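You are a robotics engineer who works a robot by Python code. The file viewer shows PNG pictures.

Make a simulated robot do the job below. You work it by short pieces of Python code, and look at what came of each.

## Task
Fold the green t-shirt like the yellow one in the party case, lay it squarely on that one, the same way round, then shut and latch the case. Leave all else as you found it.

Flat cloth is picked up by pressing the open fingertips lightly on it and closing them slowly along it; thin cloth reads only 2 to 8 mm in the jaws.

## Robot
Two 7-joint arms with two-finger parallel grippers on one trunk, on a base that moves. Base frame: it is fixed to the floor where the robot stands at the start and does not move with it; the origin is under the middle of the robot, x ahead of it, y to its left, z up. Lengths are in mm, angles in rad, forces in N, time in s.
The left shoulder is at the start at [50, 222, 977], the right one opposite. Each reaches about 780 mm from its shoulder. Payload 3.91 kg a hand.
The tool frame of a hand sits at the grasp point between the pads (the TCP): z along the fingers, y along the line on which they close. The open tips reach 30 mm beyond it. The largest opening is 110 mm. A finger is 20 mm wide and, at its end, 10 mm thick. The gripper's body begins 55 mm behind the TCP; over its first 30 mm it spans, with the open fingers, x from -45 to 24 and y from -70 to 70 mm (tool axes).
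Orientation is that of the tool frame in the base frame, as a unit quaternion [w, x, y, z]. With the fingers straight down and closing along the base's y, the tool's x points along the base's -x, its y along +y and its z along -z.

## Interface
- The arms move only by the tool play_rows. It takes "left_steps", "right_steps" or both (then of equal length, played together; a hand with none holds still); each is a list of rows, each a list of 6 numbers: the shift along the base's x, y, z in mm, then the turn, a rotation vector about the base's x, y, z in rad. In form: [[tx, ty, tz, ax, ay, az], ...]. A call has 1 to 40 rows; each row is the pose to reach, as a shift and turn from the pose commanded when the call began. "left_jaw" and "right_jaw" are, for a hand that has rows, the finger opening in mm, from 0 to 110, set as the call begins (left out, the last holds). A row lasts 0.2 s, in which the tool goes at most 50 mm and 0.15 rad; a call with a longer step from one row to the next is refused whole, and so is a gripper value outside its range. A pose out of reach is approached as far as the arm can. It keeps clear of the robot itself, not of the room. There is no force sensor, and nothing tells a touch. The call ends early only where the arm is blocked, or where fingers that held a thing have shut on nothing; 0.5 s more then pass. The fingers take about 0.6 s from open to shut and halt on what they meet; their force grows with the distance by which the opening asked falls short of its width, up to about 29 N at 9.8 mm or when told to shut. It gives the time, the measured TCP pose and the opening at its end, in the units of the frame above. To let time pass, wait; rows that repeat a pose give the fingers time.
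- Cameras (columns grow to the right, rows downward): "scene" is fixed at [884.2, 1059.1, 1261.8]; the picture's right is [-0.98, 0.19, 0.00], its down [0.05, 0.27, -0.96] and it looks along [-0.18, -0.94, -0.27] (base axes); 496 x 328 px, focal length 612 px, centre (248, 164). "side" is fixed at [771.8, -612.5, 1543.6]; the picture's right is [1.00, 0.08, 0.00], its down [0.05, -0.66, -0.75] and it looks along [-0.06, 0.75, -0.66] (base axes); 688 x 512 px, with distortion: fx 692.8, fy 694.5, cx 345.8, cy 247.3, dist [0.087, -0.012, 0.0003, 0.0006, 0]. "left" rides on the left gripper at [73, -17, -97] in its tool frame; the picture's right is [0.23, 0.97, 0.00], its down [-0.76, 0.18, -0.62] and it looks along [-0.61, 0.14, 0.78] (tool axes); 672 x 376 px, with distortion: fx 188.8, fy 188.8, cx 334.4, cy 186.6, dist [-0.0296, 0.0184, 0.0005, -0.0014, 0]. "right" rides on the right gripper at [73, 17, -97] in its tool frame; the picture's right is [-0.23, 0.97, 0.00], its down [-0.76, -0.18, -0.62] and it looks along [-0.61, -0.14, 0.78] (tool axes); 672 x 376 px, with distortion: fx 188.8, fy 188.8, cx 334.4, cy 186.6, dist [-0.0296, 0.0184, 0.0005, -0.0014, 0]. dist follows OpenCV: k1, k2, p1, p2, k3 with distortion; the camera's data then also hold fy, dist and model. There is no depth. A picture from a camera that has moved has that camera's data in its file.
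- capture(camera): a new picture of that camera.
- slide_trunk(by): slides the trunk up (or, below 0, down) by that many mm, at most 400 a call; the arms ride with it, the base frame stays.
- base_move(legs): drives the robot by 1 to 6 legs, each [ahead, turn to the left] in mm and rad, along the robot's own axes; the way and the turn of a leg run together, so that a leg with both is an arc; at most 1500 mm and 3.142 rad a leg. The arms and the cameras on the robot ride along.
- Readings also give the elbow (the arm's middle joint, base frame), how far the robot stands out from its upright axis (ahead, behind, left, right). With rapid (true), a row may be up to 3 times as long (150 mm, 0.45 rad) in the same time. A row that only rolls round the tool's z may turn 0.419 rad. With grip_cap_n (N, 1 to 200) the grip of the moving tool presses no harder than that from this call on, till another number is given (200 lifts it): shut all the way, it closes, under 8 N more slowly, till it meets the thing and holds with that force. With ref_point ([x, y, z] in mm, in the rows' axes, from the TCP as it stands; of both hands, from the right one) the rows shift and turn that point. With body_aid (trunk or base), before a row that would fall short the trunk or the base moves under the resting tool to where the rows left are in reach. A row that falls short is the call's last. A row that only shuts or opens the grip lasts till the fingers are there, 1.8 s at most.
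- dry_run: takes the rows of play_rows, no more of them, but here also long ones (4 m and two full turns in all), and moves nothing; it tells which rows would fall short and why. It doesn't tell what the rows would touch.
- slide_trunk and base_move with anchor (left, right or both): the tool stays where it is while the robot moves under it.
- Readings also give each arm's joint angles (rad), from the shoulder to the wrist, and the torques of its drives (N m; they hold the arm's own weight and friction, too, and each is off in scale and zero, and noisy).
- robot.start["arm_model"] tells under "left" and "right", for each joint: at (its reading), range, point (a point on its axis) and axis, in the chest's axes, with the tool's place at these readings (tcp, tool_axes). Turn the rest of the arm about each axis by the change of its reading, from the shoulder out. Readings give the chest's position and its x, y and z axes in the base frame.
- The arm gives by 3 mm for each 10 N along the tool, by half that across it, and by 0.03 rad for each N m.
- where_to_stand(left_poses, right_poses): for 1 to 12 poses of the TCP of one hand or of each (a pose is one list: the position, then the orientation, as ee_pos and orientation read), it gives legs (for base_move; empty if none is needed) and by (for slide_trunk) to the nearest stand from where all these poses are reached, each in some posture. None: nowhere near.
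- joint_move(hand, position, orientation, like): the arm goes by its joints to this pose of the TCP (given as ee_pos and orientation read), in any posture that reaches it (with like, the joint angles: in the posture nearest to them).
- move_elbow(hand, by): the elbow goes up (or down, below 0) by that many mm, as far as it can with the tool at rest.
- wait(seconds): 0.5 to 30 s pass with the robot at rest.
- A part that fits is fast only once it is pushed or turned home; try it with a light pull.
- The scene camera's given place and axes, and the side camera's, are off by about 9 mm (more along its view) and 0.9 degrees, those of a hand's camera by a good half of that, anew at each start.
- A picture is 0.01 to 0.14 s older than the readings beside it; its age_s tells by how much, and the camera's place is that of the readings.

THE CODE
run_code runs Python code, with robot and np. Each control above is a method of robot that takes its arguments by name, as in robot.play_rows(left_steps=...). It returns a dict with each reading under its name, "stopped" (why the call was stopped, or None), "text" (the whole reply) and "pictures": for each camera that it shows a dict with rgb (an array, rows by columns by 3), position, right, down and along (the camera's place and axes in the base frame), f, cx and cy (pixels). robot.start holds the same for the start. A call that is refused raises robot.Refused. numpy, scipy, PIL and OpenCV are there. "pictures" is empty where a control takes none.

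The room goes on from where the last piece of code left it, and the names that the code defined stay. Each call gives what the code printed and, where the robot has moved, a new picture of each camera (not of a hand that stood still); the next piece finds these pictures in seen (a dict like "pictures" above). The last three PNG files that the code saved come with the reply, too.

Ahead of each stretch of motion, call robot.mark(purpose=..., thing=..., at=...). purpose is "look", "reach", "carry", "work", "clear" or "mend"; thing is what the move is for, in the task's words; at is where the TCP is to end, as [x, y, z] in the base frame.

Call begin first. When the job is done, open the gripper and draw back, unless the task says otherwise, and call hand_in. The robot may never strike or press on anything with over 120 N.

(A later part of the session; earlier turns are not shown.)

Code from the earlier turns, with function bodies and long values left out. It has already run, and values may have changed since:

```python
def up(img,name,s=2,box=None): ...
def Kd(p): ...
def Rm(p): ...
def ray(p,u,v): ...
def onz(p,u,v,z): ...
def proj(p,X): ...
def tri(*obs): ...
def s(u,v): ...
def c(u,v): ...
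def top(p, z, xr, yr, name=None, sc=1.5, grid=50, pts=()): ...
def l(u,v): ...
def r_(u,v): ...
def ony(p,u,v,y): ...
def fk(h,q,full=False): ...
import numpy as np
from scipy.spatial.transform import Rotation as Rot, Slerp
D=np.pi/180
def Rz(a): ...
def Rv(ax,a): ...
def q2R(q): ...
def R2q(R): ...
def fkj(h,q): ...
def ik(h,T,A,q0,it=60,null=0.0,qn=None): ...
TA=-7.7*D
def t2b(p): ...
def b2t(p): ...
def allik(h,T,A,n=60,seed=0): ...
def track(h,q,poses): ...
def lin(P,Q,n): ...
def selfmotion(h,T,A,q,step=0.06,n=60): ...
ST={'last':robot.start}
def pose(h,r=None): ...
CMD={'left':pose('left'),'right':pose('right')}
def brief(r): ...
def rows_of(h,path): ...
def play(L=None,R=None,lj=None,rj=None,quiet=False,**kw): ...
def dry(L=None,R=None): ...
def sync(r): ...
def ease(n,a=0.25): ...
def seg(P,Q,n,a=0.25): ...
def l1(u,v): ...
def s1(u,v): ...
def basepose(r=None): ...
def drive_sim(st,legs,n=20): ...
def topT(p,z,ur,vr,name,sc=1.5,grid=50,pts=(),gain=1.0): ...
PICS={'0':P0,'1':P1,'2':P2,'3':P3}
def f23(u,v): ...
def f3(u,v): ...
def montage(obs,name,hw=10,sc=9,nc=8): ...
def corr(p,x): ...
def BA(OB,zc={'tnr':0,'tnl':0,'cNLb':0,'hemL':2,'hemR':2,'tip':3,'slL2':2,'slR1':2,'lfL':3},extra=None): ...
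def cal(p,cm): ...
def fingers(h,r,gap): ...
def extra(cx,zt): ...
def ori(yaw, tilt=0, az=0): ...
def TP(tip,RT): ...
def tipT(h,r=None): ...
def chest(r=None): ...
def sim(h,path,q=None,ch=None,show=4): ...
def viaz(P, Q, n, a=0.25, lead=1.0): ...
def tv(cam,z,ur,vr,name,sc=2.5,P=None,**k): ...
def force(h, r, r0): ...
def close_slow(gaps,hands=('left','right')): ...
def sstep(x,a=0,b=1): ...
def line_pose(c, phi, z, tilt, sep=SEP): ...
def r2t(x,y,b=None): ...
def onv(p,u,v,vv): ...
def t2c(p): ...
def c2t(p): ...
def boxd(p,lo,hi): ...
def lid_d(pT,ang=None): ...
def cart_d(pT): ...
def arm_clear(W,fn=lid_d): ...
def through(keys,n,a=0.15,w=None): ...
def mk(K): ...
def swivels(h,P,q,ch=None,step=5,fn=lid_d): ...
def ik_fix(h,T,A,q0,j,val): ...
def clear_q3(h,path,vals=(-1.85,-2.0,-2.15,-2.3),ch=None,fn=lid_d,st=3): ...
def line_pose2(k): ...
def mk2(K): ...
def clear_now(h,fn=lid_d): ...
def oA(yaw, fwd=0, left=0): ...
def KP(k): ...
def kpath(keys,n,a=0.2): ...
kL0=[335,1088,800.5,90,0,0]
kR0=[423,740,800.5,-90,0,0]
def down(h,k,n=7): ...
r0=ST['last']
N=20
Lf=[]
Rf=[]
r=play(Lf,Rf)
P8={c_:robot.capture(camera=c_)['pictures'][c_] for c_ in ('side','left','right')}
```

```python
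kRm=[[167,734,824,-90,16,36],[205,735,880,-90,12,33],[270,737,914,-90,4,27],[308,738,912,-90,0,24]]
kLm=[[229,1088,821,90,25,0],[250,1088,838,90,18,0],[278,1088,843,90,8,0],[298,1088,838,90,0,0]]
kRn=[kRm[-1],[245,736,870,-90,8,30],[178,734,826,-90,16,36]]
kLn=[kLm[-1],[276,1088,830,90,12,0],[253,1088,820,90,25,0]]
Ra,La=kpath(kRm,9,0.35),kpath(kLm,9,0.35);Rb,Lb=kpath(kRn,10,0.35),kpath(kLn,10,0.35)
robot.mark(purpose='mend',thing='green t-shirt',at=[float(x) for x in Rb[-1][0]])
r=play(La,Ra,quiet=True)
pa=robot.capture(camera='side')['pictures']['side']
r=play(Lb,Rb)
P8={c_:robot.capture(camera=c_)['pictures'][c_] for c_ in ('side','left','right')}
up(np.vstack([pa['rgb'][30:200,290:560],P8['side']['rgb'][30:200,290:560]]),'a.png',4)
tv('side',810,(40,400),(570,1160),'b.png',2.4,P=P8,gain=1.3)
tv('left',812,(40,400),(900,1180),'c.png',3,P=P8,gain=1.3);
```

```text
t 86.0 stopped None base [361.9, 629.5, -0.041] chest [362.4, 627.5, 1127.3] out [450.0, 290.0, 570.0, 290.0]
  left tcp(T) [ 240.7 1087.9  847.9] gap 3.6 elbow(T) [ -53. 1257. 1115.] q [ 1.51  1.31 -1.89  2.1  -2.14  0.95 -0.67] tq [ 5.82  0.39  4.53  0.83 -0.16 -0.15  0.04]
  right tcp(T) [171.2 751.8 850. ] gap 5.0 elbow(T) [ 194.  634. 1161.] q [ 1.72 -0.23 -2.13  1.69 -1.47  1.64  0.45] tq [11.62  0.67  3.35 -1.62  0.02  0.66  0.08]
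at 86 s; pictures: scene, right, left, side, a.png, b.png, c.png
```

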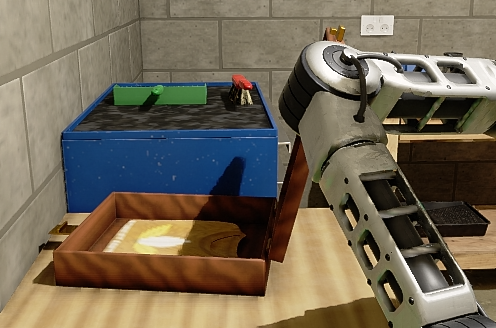

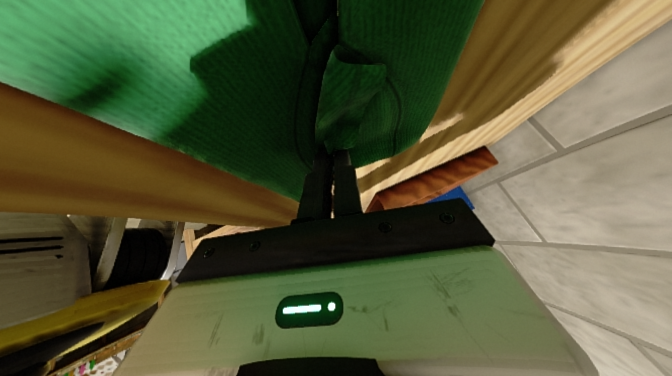

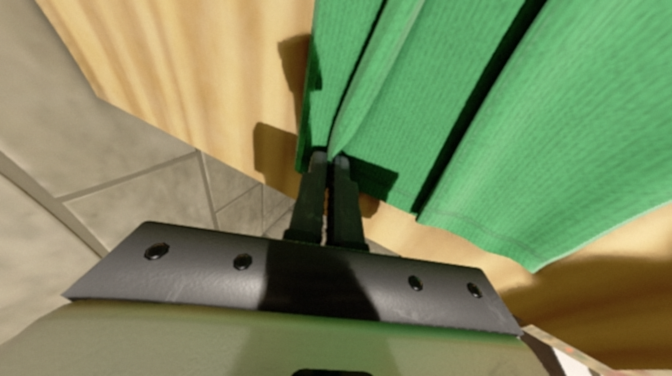

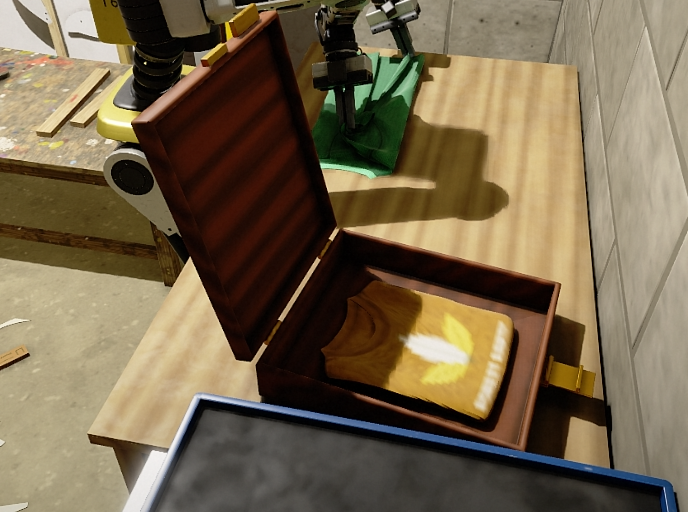

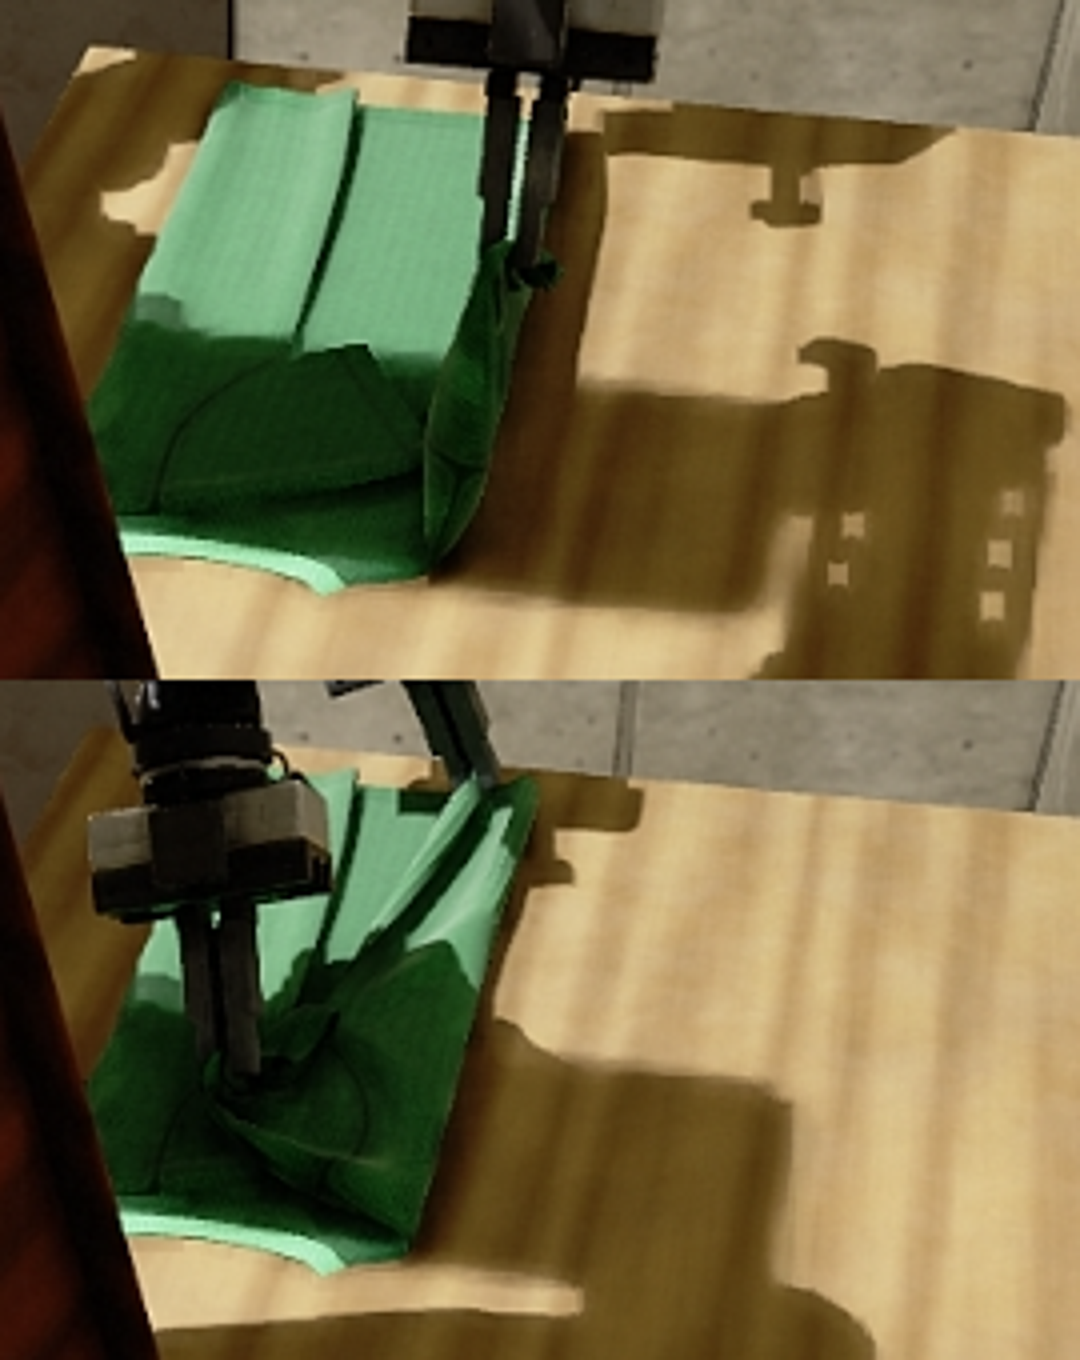

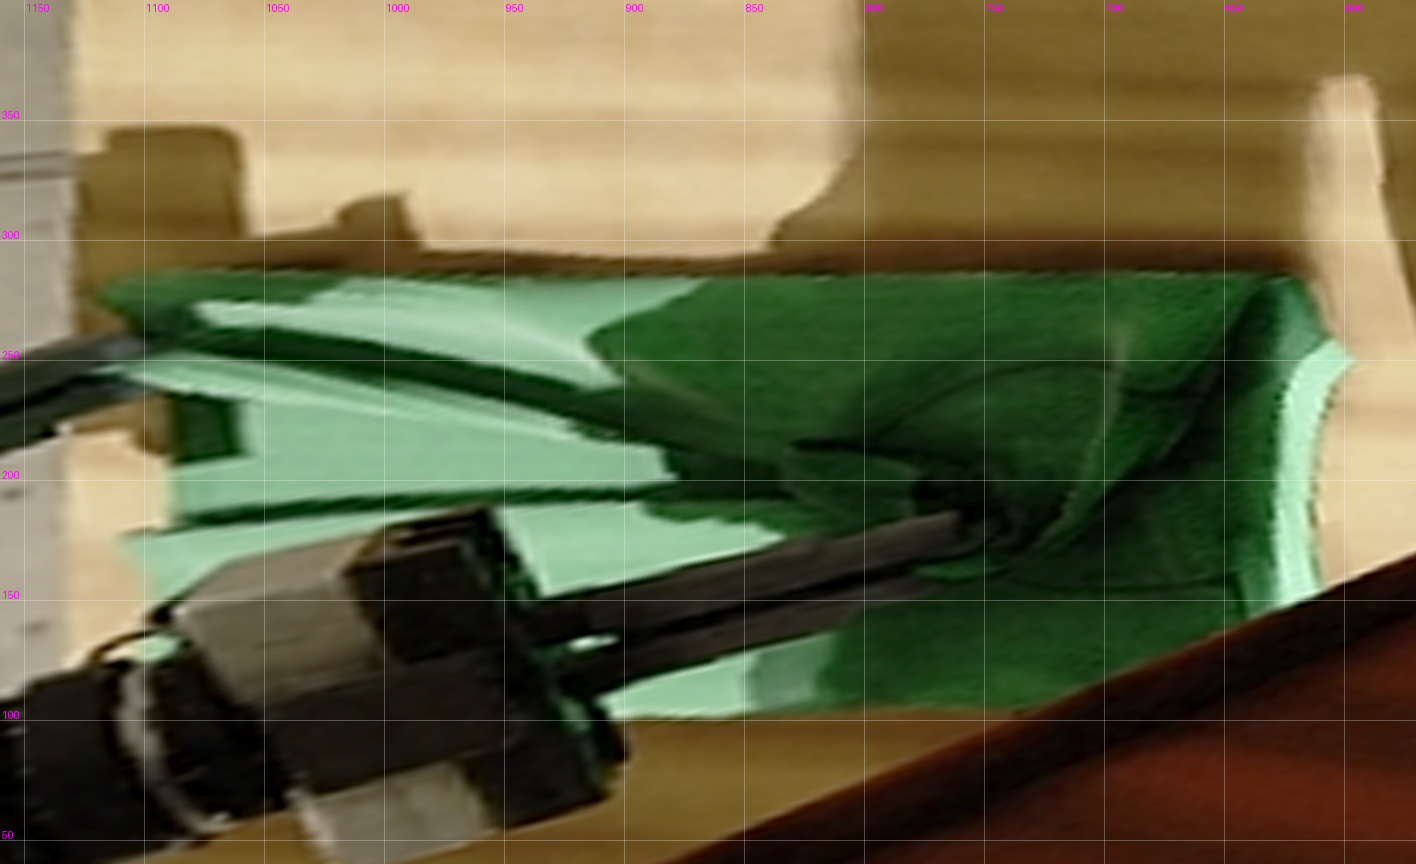

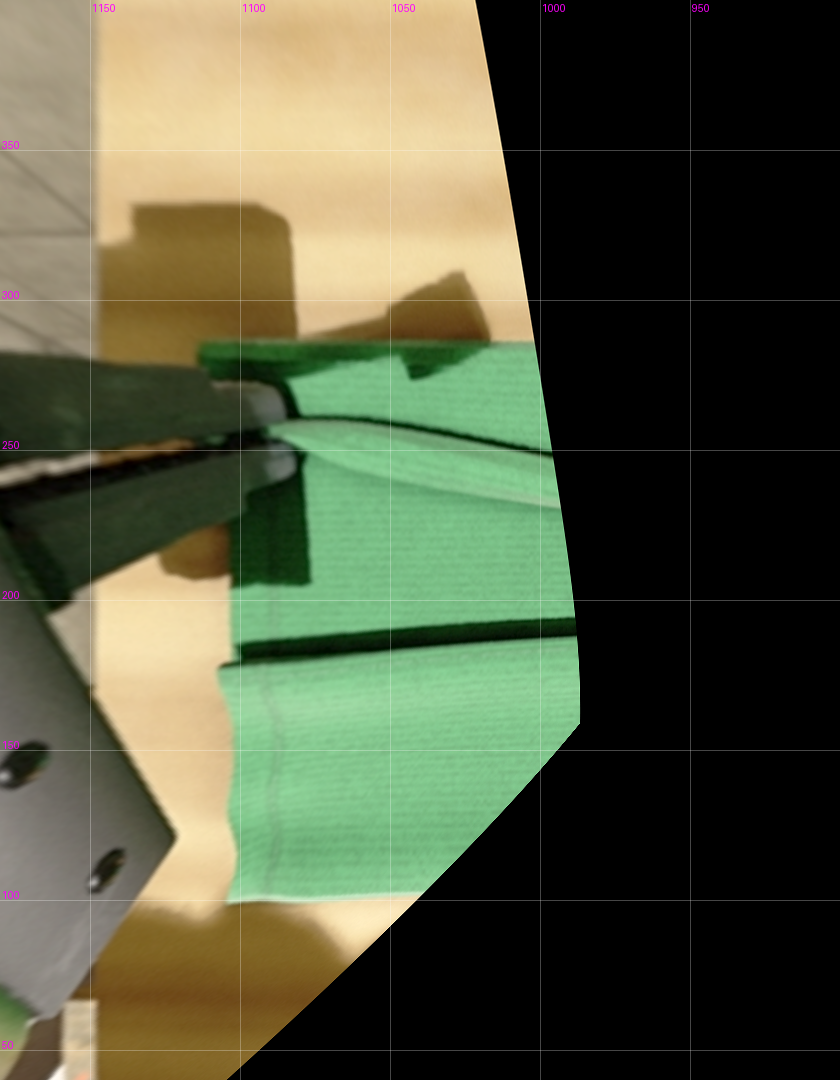

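```python
kR=[[178,734,826,-90,16,36],[150,738,832,-90,16,36],[128,752,862,-90,16,36],[122,775,895,-95,16,32]]
kL=[[253,1088,820,90,25,0],[228,1088,826,90,24,0],[212,1088,858,90,18,0],[218,1088,895,98,10,0]]
Rp,Lp=kpath(kR,9,0.3),kpath(kL,9,0.3);clear_q3('right',Rp,st=2)
robot.mark(purpose='clear',thing='green t-shirt',at=[float(x) for x in Rp[-1][0]])
r=play([CMD['left']]*2,[CMD['right']]*2,lj=36,rj=38,quiet=True)
r=play(Lp,Rp)
P9={c_:robot.capture(camera=c_)['pictures'][c_] for c_ in ('side','left','right')}
up(P9['side']['rgb'],'a.png',5,(290,30,560,200))
tv('right',812,(40,400),(570,1000),'b.png',3,P=P9,gain=1.8)
tv('left',812,(40,400),(900,1180),'c.png',3,P=P9,gain=1.3);
```

```text
q3 -1.85 [119, 125, 135, 141, 142] end elbow [ 187.  646. 1171.] [ 1.74 -0.26 -1.85  1.78 -1.4   1.84  0.68]
  q3 -2.0 [126, 132, 144, 151, 155] end elbow [ 155.  668. 1236.] [ 2.01 -0.36 -2.    1.78 -1.19  1.57  0.6 ]
  q3 -2.15 [138, 146, 160, 174, 178] end elbow [  88.  705. 1293.] [ 2.34 -0.52 -2.15  1.78 -0.88  1.26  0.42]
  q3 -2.3 [155, 166, 185, None, None] end elbow [ -55.  770. 1296.] [ 2.71 -0.76 -2.3   1.77 -0.43  0.96  0.08]
t 89.1 stopped None base [361.9, 629.5, -0.041] chest [362.4, 627.6, 1127.1] out [440.0, 290.0, 570.0, 290.0]
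  left tcp(T) [ 213.  1087.9  925. ] gap 35.6 elbow(T) [ -53. 1257. 1139.] q [ 1.75  1.31 -1.82  2.1  -1.69  1.34 -0.71] tq [ 5.65 -1.07  4.44  0.2  -0.12 -0.16  0.05]
  right tcp(T) [115.1 791.1 920. ] gap 38.0 elbow(T) [ 177.  655. 1198.] q [ 1.85 -0.3  -1.91  1.77 -1.33  1.74  0.66] tq [ 9.96  1.87  4.18 -1.39 -0.04  0.47  0.09]
at 89 s; pictures: scene, right, left, side, a.png, b.png, c.png
```

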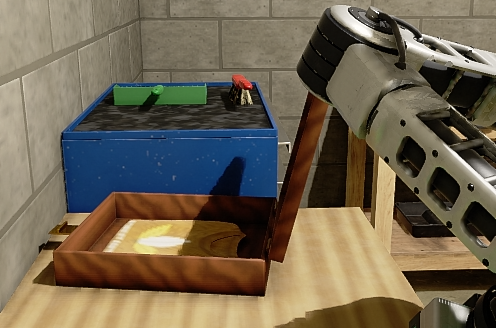

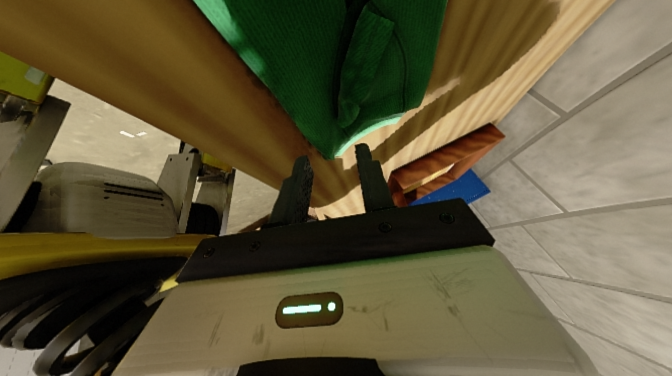

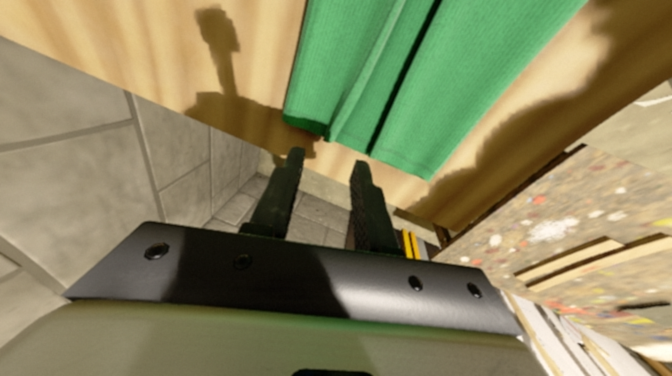

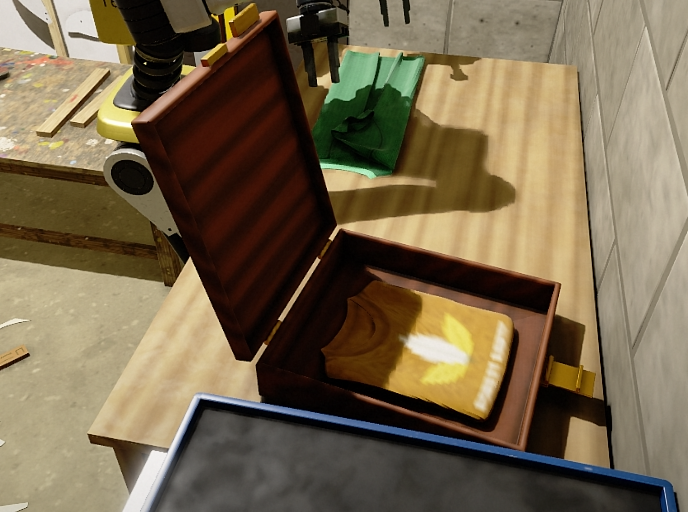

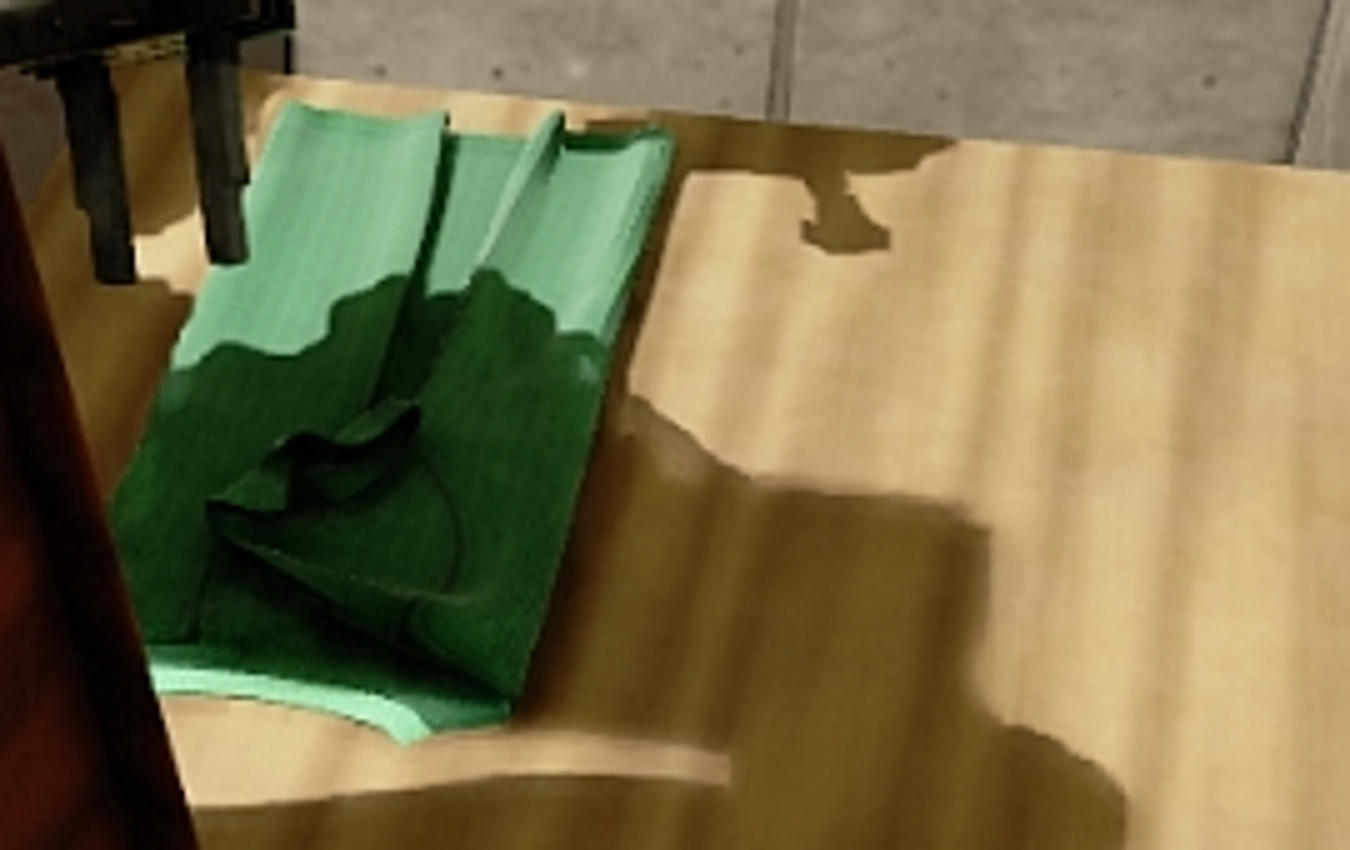

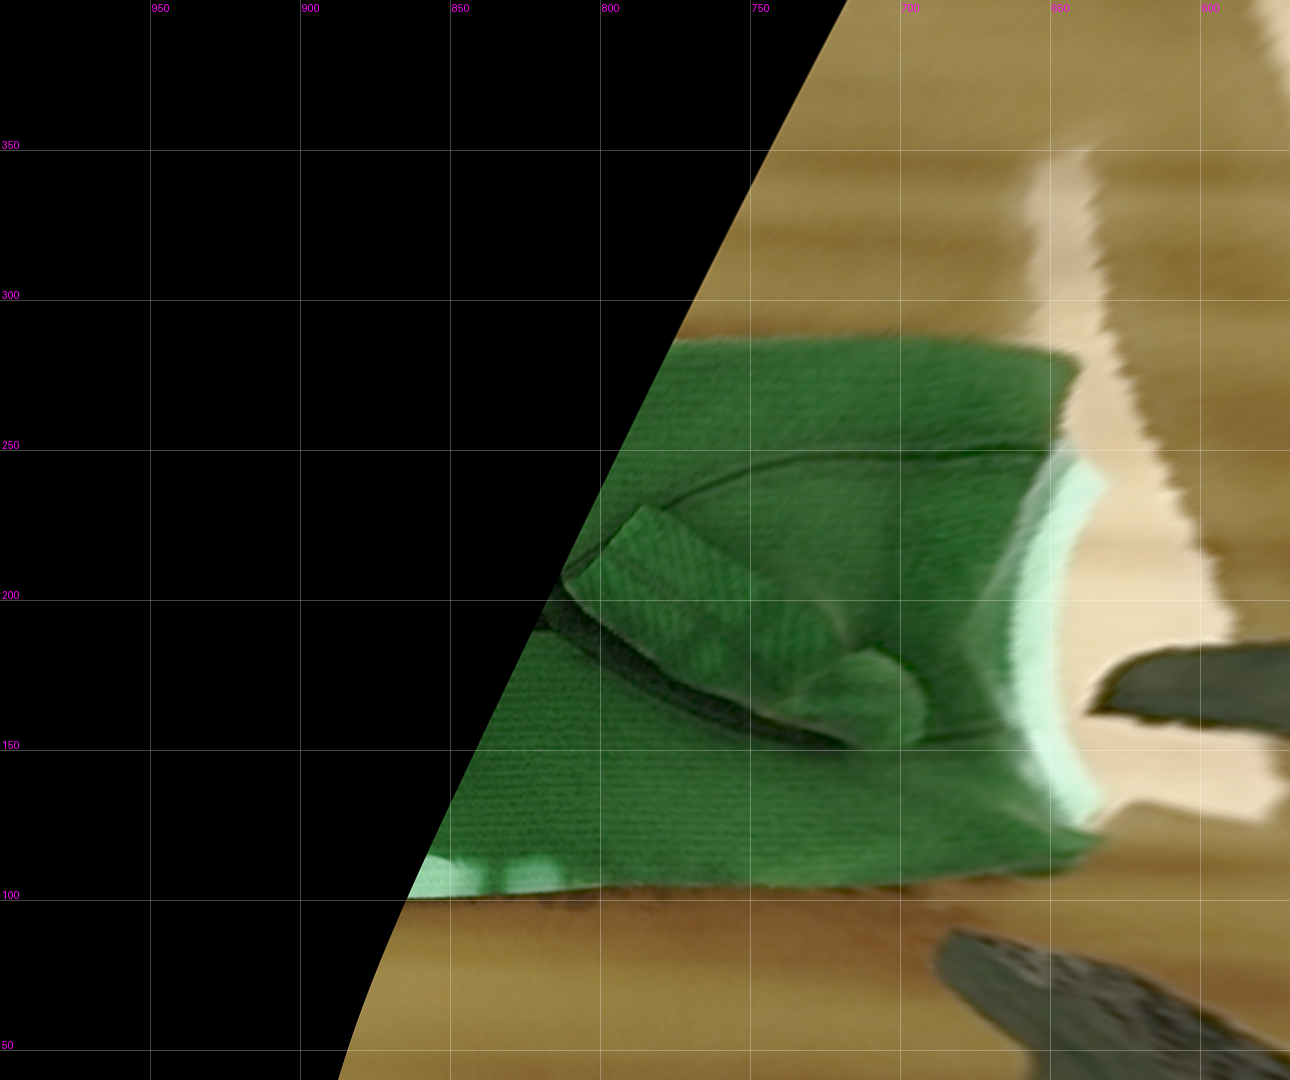

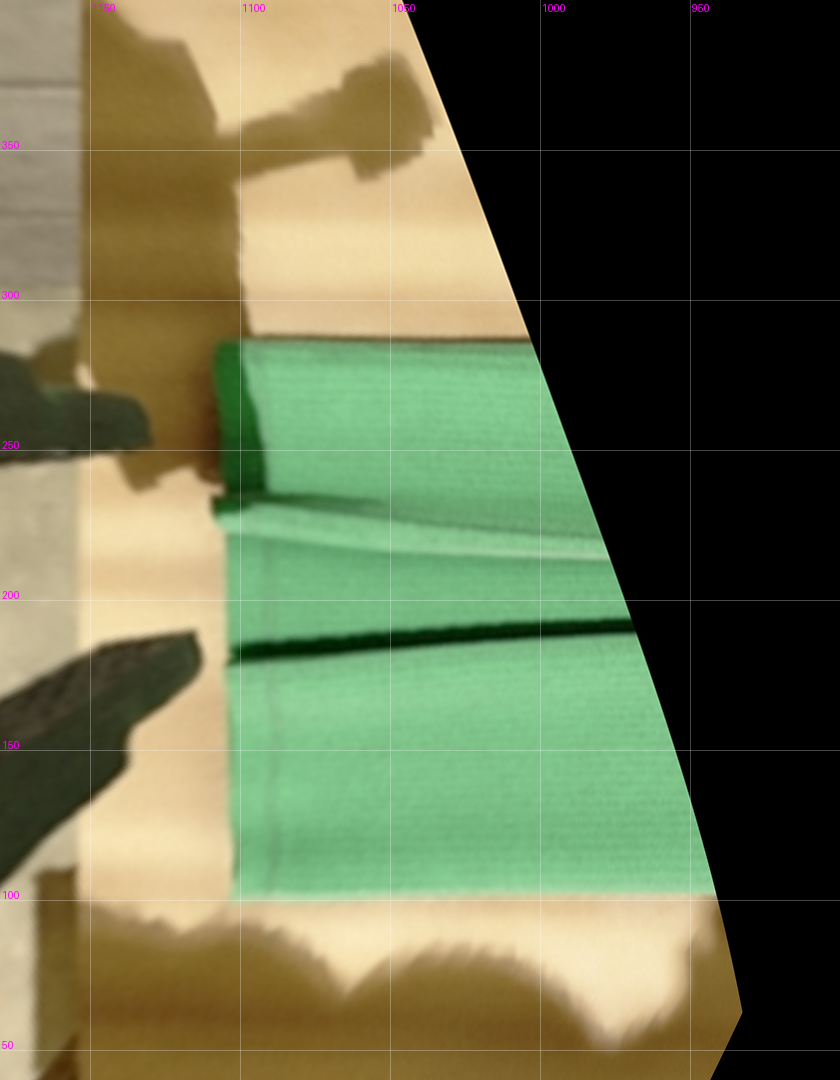

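```python
PICS['9']=P9
def gam(a,g=.55): return 255*(np.asarray(a)/255.)**g
up(gam(P9['right']['rgb']),'a.png',6,(270,0,470,170))
up(gam(P9['side']['rgb']),'b.png',12,(305,85,415,185))
```

```text
at 89 s; pictures: a.png, b.png
```

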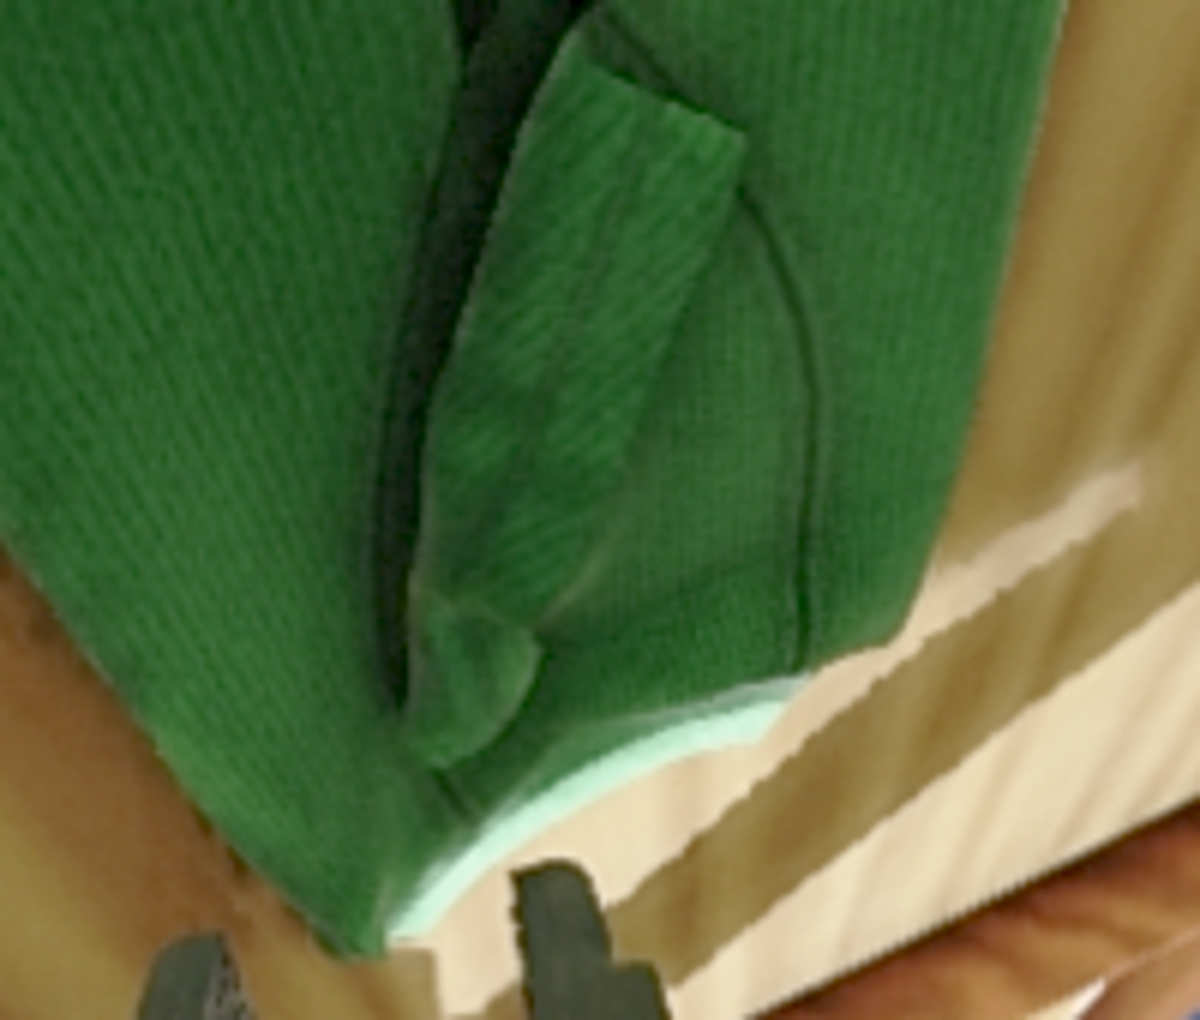

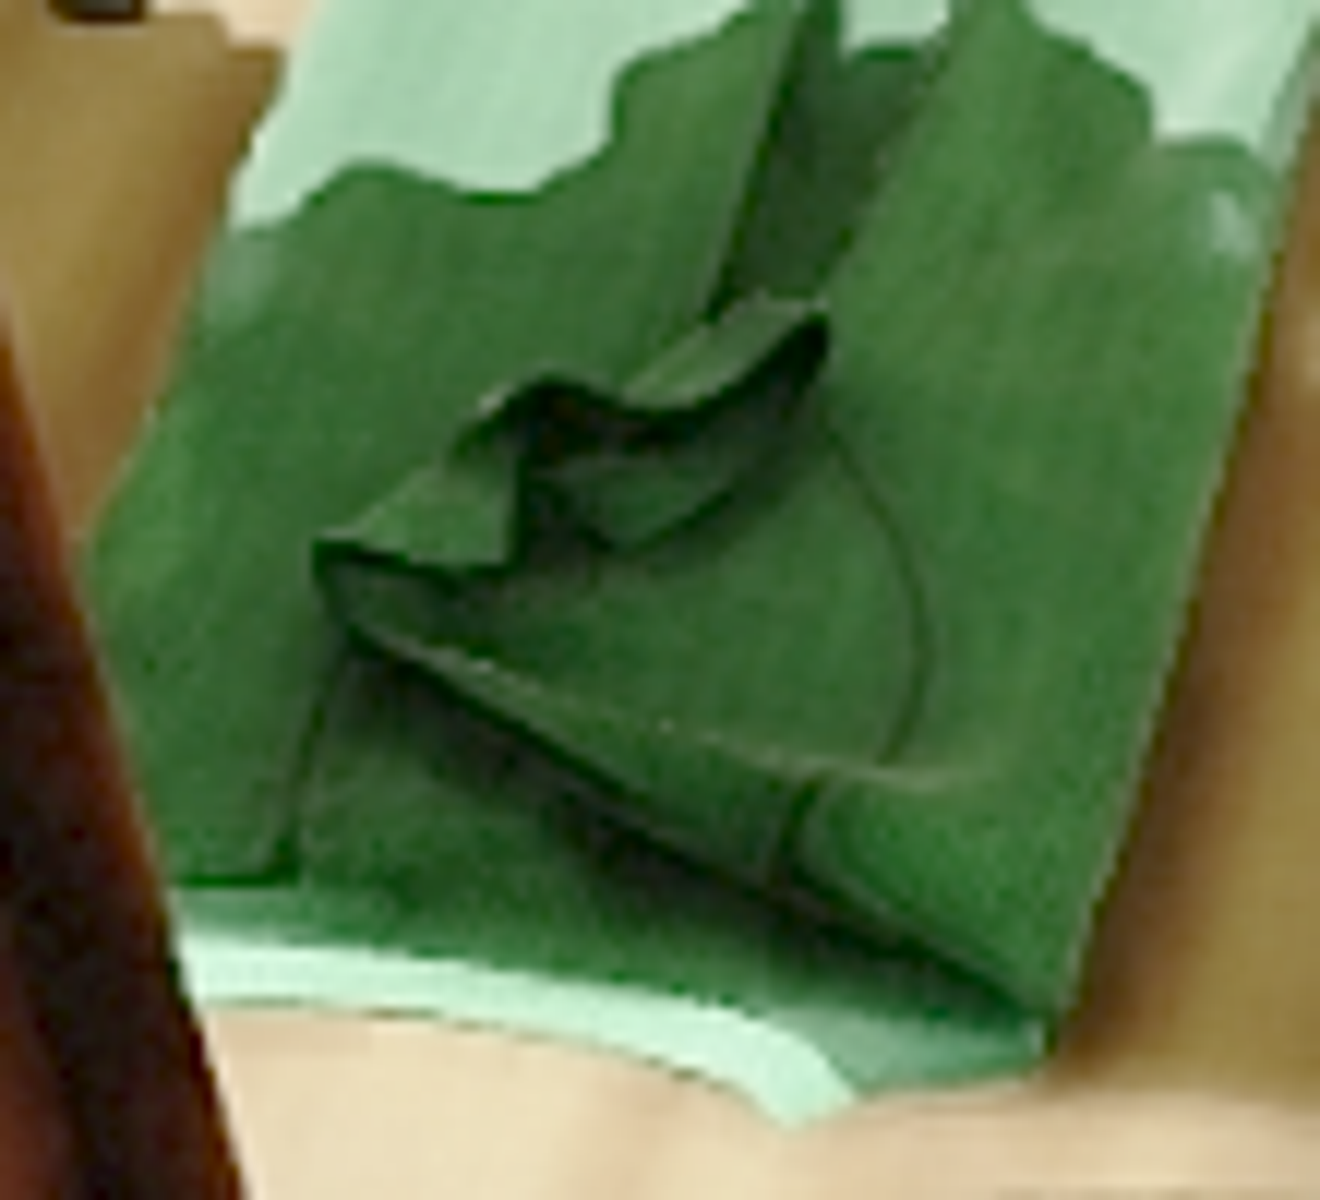

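```python
Rc9=cal(P9['right'],'right');Sc9=cal(P9['side'],'side')
def a_(u,v): return (Rc9,270+(u+.5)/6-.5,(v+.5)/6-.5)
def b_(u,v): return (Sc9,305+(u+.5)/12-.5,85+(v+.5)/12-.5)
for n,pa_,pb_ in (('lower corner',(746,135),(828,310)),('tip',(540,655),(512,565)),('top fold',(430,765),(315,545)),('mid edge',(615,480),(550,380)),('shoulder seam',(803,672),(800,780)),('neck far',(758,738),(795,1122)),('corner far',(895,637),(1045,1050)),('seam1',(465,815),(295,875))):
    X,e=tri(a_(*pa_),b_(*pb_));print(n,b2t(X),e)
```

```text
lower corner [218.98 800.97 831.53] [0.0, 0.0]
tip [179.92 723.25 823.61] [0.6, 0.6]
top fold [149.57 716.31 827.7 ] [0.5, 0.5]
mid edge [185.69 765.09 836.24] [7.4, 7.4]
shoulder seam [239.89 669.69 824.66] [1.8, 1.8]
neck far [247.96 611.32 799.91] [0.5, 0.5]
corner far [284.85 630.8  805.68] [0.6, 0.6]
seam1 [158.09 658.29 802.72] [0.4, 0.4]
at 89 s; pictures: none, as the robot has not moved
```

```python
def chest_at(u,v,th,z=1127.):
    p=t2b([u,v,z]);return p,Rz(th*D+TA)
def K7(k):  # tip u,v,z, yaw, lean-vector of the fingers (toward +u, toward +v) in deg
    t=np.hypot(k[4],k[5]);return TP(k[:3],ori(k[3],t,np.arctan2(k[5],k[4])/D))
def path7(keys,n,a=0.2): return [K7(k) for k in through(keys,n,a,w=[1,1,1,2.5,3,3])]
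def report(h,path,ch,q=None,show=0,fns=(lid_d,)):
    o=sim(h,path,q=q,ch=ch,show=show)
    Q=np.array([a for a,b in o]);print(h,'qmin',Q.min(0),'qmax',Q.max(0));
    for fn in fns: print('   clear',[round(arm_clear(W,fn)) for q_,W in o][::2])
    c0,Rc=ch
    def body_d(pT):
        p=Rc.T@(t2b(pT)-c0);return boxd(p,[-150,-150,-150],[120,150,250])
    print('   chest',[round(min(body_d(W[3]+(W[5]-W[3])*k)-48 for k in np.linspace(0,1,8))) for q_,W in o][::2]);return o
ch3=chest_at(-228,737,5.3)
kR3=[[126,1083,805,-145,24.6,17.2],[124,1000,900,-160,22,12],[123,870,960,-180,18,5],[122,740,890,-180,16,10],[122,672,825,-180,15,14]]
kL3=[[260,1083,805,180,0,0],[261,1000,900,180,2,0],[262,870,960,180,4,0],[262,740,890,180,6,4],[262,672,825,180,8,10]]
Rp=path7([[200,760,830,-118,-14,-26],[160,900,900,-130,5,0],[126,1083,860,-145,24.6,17.2]],10)+path7(kR3,20);Lp=path7([[218,1088,895,98,10,0],[260,1083,860,180,0,0]],10)+path7(kL3,20)
oR3=report('right',Rp,ch3,show=3);oL3=report('left',Lp,ch3,show=5)
clear_q3('right',Rp,ch=ch3,st=2)
```

```text
r 0 e 0.0 0.0 q [ 1.59 -0.15 -1.99  1.   -1.26  1.7   0.12] elb [ 127.  610. 1125.] wr [ 244.  857. 1034.]
r 3 e 0.0 0.0 q [ 1.77 -0.14 -1.85  1.32 -1.32  1.41  0.58] elb [ 123.  607. 1179.] wr [ 164.  886. 1115.]
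r 6 e 0.0 0.0 q [ 1.59 -0.35 -1.68  1.27 -1.81  1.33  1.02] elb [ 102.  666. 1131.] wr [  83.  953. 1101.]
r 7 e 45.4 0.091 q [ 1.61 -0.35 -1.66  1.3  -1.81  1.33  1.11] elb [ 102.  666. 1136.] wr [  75.  953. 1111.]
r 8 e 82.4 0.161 q [ 1.61 -0.35 -1.65  1.31 -1.81  1.33  1.17] elb [ 102.  667. 1137.] wr [  71.  953. 1115.]
r 9 e 95.2 0.186 q [ 1.61 -0.35 -1.65  1.31 -1.81  1.33  1.18] elb [ 102.  667. 1137.] wr [  70.  953. 1115.]
r 10 e 110.1 0.249 q [ 1.54 -0.35 -1.69  1.28 -1.81  1.33  1.16] elb [ 102.  666. 1116.] wr [  78.  952. 1084.]
r 11 e 101.2 0.228 q [ 1.55 -0.35 -1.69  1.29 -1.81  1.33  1.2 ] elb [ 102.  666. 1120.] wr [  76.  952. 1088.]
r 12 e 86.3 0.194 q [ 1.58 -0.35 -1.69  1.31 -1.81  1.33  1.26] elb [ 102.  666. 1128.] wr [  71.  952. 1095.]
r 13 e 65.3 0.146 q [ 1.62 -0.35 -1.7   1.33 -1.81  1.33  1.35] elb [ 102.  666. 1138.] wr [  65.  951. 1103.]
r 14 e 22.4 0.026 q [ 1.45 -0.35 -1.61  1.38 -2.11  1.42  1.44] elb [ 100.  666. 1093.] wr [  46.  950. 1086.]
r 15 e 0.0 0.0 q [ 1.47 -0.38 -1.58  1.36 -2.1   1.48  1.5 ] elb [  98.  672. 1099.] wr [  42.  956. 1099.]
r 18 e 0.0 0.0 q [ 1.52 -0.17 -1.44  1.64 -1.97  1.71  1.77] elb [ 124.  617. 1115.] wr [  51.  894. 1155.]
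r 21 e 0.0 0.0 q [ 1.48  0.1  -1.39  1.95 -1.91  1.77  1.87] elb [ 139.  537. 1104.] wr [  57.  809. 1159.]
r 24 e 0.0 0.0 q [ 1.33  0.48 -1.45  2.25 -2.05  1.61  1.81] elb [ 118.  426. 1064.] wr [  62.  707. 1101.]
r 27 e 0.0 0.0 q [ 1.18  0.78 -1.52  2.35 -2.21  1.39  1.67] elb [  68.  345. 1043.] wr [  65.  633. 1044.]
r 29 e 0.0 0.0 q [ 1.15  0.84 -1.54  2.35 -2.24  1.33  1.63] elb [  56.  331. 1040.] wr [  66.  619. 1031.]
right qmin [ 1.15 -0.38 -1.99  1.   -2.24  1.21  0.12] qmax [ 1.8   0.84 -1.39  2.35 -1.26  1.78  1.87]
   clear [142, 130, 153, 189, 188, 191, 189, 194, 184, 150, 101, 35, -20, 5, 24]
   chest [174, 174, 164, 154, 150, 154, 150, 128, 124, 124, 124, 121, 118, 114, 112]
l 0 e 0.1 0.0 q [ 1.72  1.08 -1.82  1.77 -1.62  1.31 -0.78] elb [ -67. 1230. 1146.] wr [ 182. 1088. 1111.]
l 5 e 0.0 0.0 q [ 1.67  0.93 -1.82  1.55 -1.54  1.34 -0.02] elb [ -27. 1207. 1141.] wr [ 230. 1085. 1093.]
l 10 e 0.0 0.0 q [ 1.54  0.8  -1.86  1.34 -1.52  1.26  0.45] elb [   3. 1182. 1114.] wr [ 260. 1081. 1029.]
l 15 e 0.0 0.0 q [ 1.71  0.71 -1.8   1.51 -1.48  1.42  0.69] elb [  19. 1164. 1155.] wr [ 253.  998. 1121.]
l 20 e 0.0 0.0 q [ 1.79  0.38 -1.73  1.47 -1.42  1.48  0.98] elb [  69. 1080. 1187.] wr [ 246.  852. 1177.]
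l 25 e 0.0 0.0 q [ 1.65 -0.1  -1.83  1.15 -1.54  1.4   1.16] elb [  98.  942. 1144.] wr [ 237.  695. 1088.]
l 29 e 0.1 0.0 q [ 1.54 -0.34 -1.9   0.86 -1.59  1.4   1.13] elb [  85.  872. 1111.] wr [ 231.  634. 1040.]
left qmin [ 1.54 -0.34 -1.9   0.86 -1.62  1.26 -0.78] qmax [ 1.8   1.08 -1.73  1.77 -1.42  1.49  1.16]
   clear [592, 592, 592, 592, 592, 592, 592, 575, 524, 465, 406, 342, 279, 222, 191]
   chest [268, 271, 273, 271, 267, 263, 263, 257, 245, 230, 216, 201, 185, 170, 158]
  q3 -1.85 [136, 128, 153, 192, 231, 242, 231, 209, 187, 164, 125, 50, -36, -30, -8] end elbow [  76.  338. 1094.] [ 1.44  0.81 -1.85  2.35 -2.21  1.17  1.77]
  q3 -2.0 [142, 137, 165, 202, 234, 242, 233, 218, 205, 191, 164, 90, -9, -41, -21] end elbow [  84.  346. 1122.] [ 1.59  0.78 -2.    2.35 -2.2   1.08  1.84]
  q3 -2.15 [152, 154, 184, 217, 240, 244, 238, 232, 228, 222, 203, 142, 33, -47, -34] end elbow [  92.  359. 1153.] [ 1.73  0.72 -2.15  2.35 -2.19  0.98  1.92]
  q3 -2.3 [161, 172, 205, 234, 247, 247, 245, 247, 249, 248, 239, 196, 90, -23, -42] end elbow [  98.  378. 1186.] [ 1.87  0.64 -2.3   2.35 -2.2   0.87  2.02]
at 89 s; pictures: none, as the robot has not moved
```

```python
def segd(a,b,c_,d):
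    t=np.linspace(0,1,9)[:,None];P=a+(b-a)*t;Q=c_+(d-c_)*t
    return np.min(np.linalg.norm(P[:,None]-Q[None],axis=2))
def arms_gap(Wl,Wr):
    return min(segd(Wl[i],Wl[j],Wr[k],Wr[m])-96 for i,j in((1,3),(3,5),(5,6)) for k,m in((1,3),(3,5),(5,6)))
qL=np.array(ST['last']['left_joint angles']);qR=np.array(ST['last']['right_joint angles'])
def tryplan(b,kL,kR,z=1127,n=10,verbose=False):
    ch=chest_at(*b,z);c0,Rc=ch;res={}
    for h,K,q in (('left',kL,qL),('right',kR,qR)):
        out=[];worst=0
        for T,A in [K7(k) for k in through(K,n,0.01,w=[1,1,1,2.5,3,3])]:
            q,e,er,p=ik(h,Rc.T@(T-c0),Rc.T@A,q,it=40);worst=max(worst,e)
            out.append((q,np.array([b2t(c0+Rc@x) for x in p])))
        res[h]=(worst,out)
    cl=min(arm_clear(W) for q,W in res['right'][1]);gap=min(arms_gap(a[1],b_[1]) for a,b_ in zip(res['left'][1],res['right'][1]))
    bench=Rz(-b[2]*D)@np.array([-390-b[0],980-b[1],0])
    q4=min(q[3] for h in res for q,W in res[h][1]);q2=min(q[1] for h in res for q,W in res[h][1])
    return round(res['left'][0]),round(res['right'][0]),round(cl),round(gap),bench[:2].round(),round(q4,2),round(q2,2)
for b in ((-153,744,5.3),(-153,744,20),(-180,760,15),(-180,770,25),(-200,765,20),(-160,790,25),(-220,760,15)):
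  for fw0 in (15,):
    kRr=[[262,1083,850,-150,fw0,fw0*.58],[262,1083,805,-150,fw0,fw0*.58],[262,980,900,-165,8,0],[262,860,960,-180,4,-10],[262,740,900,-180,0,-20],[262,642,825,-180,0,-25]]
    kLl=[[124,1083,850,0,8,0],[124,1083,805,0,8,0],[124,980,900,0,8,-5],[124,860,960,0,8,-12],[124,740,900,0,8,-22],[124,642,825,0,8,-28]]
    print(b,tryplan(b,kLl,kRr))
```

```text
(-153, 744, 5.3) (16, 204, -3, 24, array([-214.,  257.]), np.float64(0.99), np.float64(-0.36))
(-153, 744, 20) (0, 18, 19, 28, array([-142.,  303.]), np.float64(0.96), np.float64(-0.27))
(-180, 760, 15) (0, 27, -1, 28, array([-146.,  267.]), np.float64(0.82), np.float64(-0.35))
(-180, 770, 25) (0, 0, 48, 19, array([-102.,  279.]), np.float64(1.0), np.float64(-0.26))
(-200, 765, 20) (0, 0, 33, 19, array([-105.,  267.]), np.float64(0.7), np.float64(-0.36))
(-160, 790, 25) (0, 0, 56, 19, array([-128.,  269.]), np.float64(1.2), np.float64(-0.32))
(-220, 760, 15) (0, 37, 2, 29, array([-107.,  257.]), np.float64(0.83), np.float64(-0.27))
at 89 s; pictures: none, as the robot has not moved
```

```python
d=np.array([np.cos(152*D),np.sin(152*D),0]);e_=np.array([np.cos(62*D),np.sin(62*D),0])
oS=Rv([np.sin(152*D),-np.cos(152*D),0],3.5*D)@ori(-118,25,242)
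A0=np.array([227,740,805.])-9*e_+[0,0,4.2]
def spreadP(g,dz=0): return TP(A0+d*(g/2+5)+[0,0,(g/2+5)*np.sin(3.5*D)+dz],oS)
mid=spreadP(4,55)
Rp=seg(CMD['right'],mid,6,0.4)+seg(mid,spreadP(4,8),4,0.4)+[spreadP(4,3),spreadP(4,0)]
sim('right',Rp+[spreadP(95)]);clear_q3('right',Rp+[spreadP(95)],st=2)
robot.mark(purpose='mend',thing='green t-shirt',at=[float(x) for x in spreadP(95)[0]])
r0=ST['last'];r=play(R=Rp,rj=4);print(b2t(r['right_ee_pos'])-b2t(Rp[-1][0]))
up(gam(robot.capture(camera='side')['pictures']['side']['rgb']),'b.png',10,(305,85,415,185))
```

```text
r 0 e 0.1 0.0 q [ 1.84 -0.26 -1.91  1.77 -1.32  1.72  0.64] elb [ 182.  646. 1195.] wr [  82.  888. 1075.]
r 4 e 0.0 0.0 q [ 1.69  0.08 -1.92  1.51 -1.23  1.64  0.33] elb [ 214.  547. 1157.] wr [ 260.  817. 1065.]
r 8 e 0.0 0.0 q [ 1.61  0.07 -1.97  1.44 -1.28  1.58  0.3 ] elb [ 215.  550. 1130.] wr [ 271.  812. 1022.]
r 12 e 0.0 0.0 q [ 1.58  0.01 -1.97  1.51 -1.28  1.54  0.43] elb [ 213.  567. 1122.] wr [ 231.  833. 1011.]
  q3 -1.85 [138, 105, 79, 76, 79, 80, 92] end elbow [ 212.  557. 1095.] [ 1.48  0.05 -1.85  1.51 -1.39  1.65  0.45]
  q3 -2.0 [150, 114, 86, 84, 86, 87, 98] end elbow [ 213.  570. 1129.] [ 1.61  0.   -2.    1.51 -1.25  1.51  0.42]
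  q3 -2.15 [173, 129, 96, 93, 96, 97, 109] end elbow [ 207.  588. 1163.] [ 1.73 -0.07 -2.15  1.51 -1.09  1.38  0.36]
  q3 -2.3 [192, 151, 112, 108, 108, 109, 122] end elbow [ 195.  612. 1194.] [ 1.85 -0.16 -2.3   1.51 -0.91  1.25  0.28]
Traceback (most recent call last):
  File "code44", line 10, in <module>
    r0=ST['last'];r=play(R=Rp,rj=4);print(b2t(r['right_ee_pos'])-b2t(Rp[-1][0]))
                    ~~~~^^^^^^^^^^^
  File "code8", line 19, in play
    r=robot.play_rows(**a); ST['last']=r
Refused: row 3 steps farther than a row can; nothing moved
at 89 s; pictures: scene, side
```

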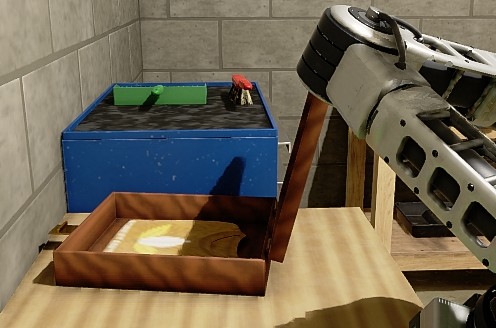

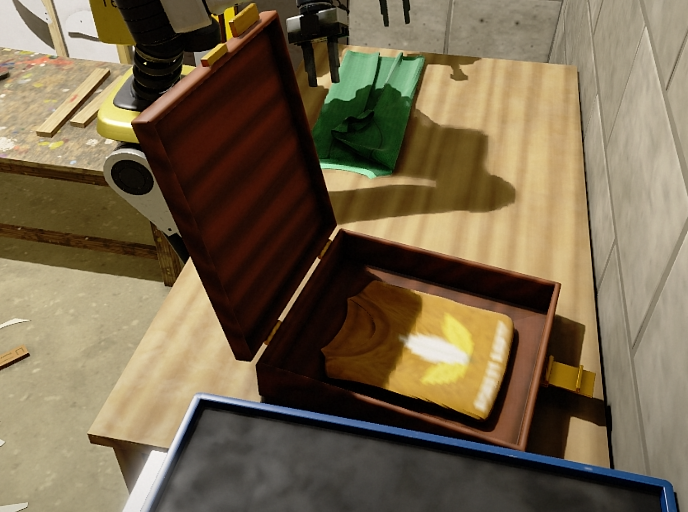

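```python
def steps(h,path):
    P=[CMD[h]]+list(path)
    return round(max(np.linalg.norm(b[0]-a[0]) for a,b in zip(P,P[1:])),1),round(max(np.linalg.norm(Rot.from_matrix(b[1]@a[1].T).as_rotvec()) for a,b in zip(P,P[1:])),3)
Rp=seg(CMD['right'],mid,9,0.3)+seg(mid,spreadP(4,8),4,0.4)+[spreadP(4,3),spreadP(4,0)];print(steps('right',Rp))
r0=ST['last'];r=play(R=Rp,rj=4);print(b2t(r['right_ee_pos'])-b2t(Rp[-1][0]))
up(gam(robot.capture(camera='side')['pictures']['side']['rgb']),'b.png',10,(305,85,415,185))
```

```text
(np.float64(19.1), np.float64(0.088))
t 92.3 stopped None base [361.9, 629.5, -0.041] chest [362.3, 627.6, 1127.1] out [480.0, 290.0, 570.0, 290.0]
  left tcp(T) [ 212.7 1088.   924.7] gap 35.6 elbow(T) [ -53. 1257. 1139.] q [ 1.75  1.31 -1.82  2.1  -1.69  1.34 -0.71] tq [ 5.97 -1.34  4.63 -0.1  -0.03 -0.12  0.01]
  right tcp(T) [223.7 745.9 837.8] gap 3.6 elbow(T) [ 215.  552. 1121.] q [ 1.58  0.06 -1.98  1.43 -1.31  1.56  0.3 ] tq [13.06 -0.26  4.   -1.37 -0.01  0.09  0.05]
[-0.33  0.14  1.03]
at 92 s; pictures: scene, right, side, b.png
```

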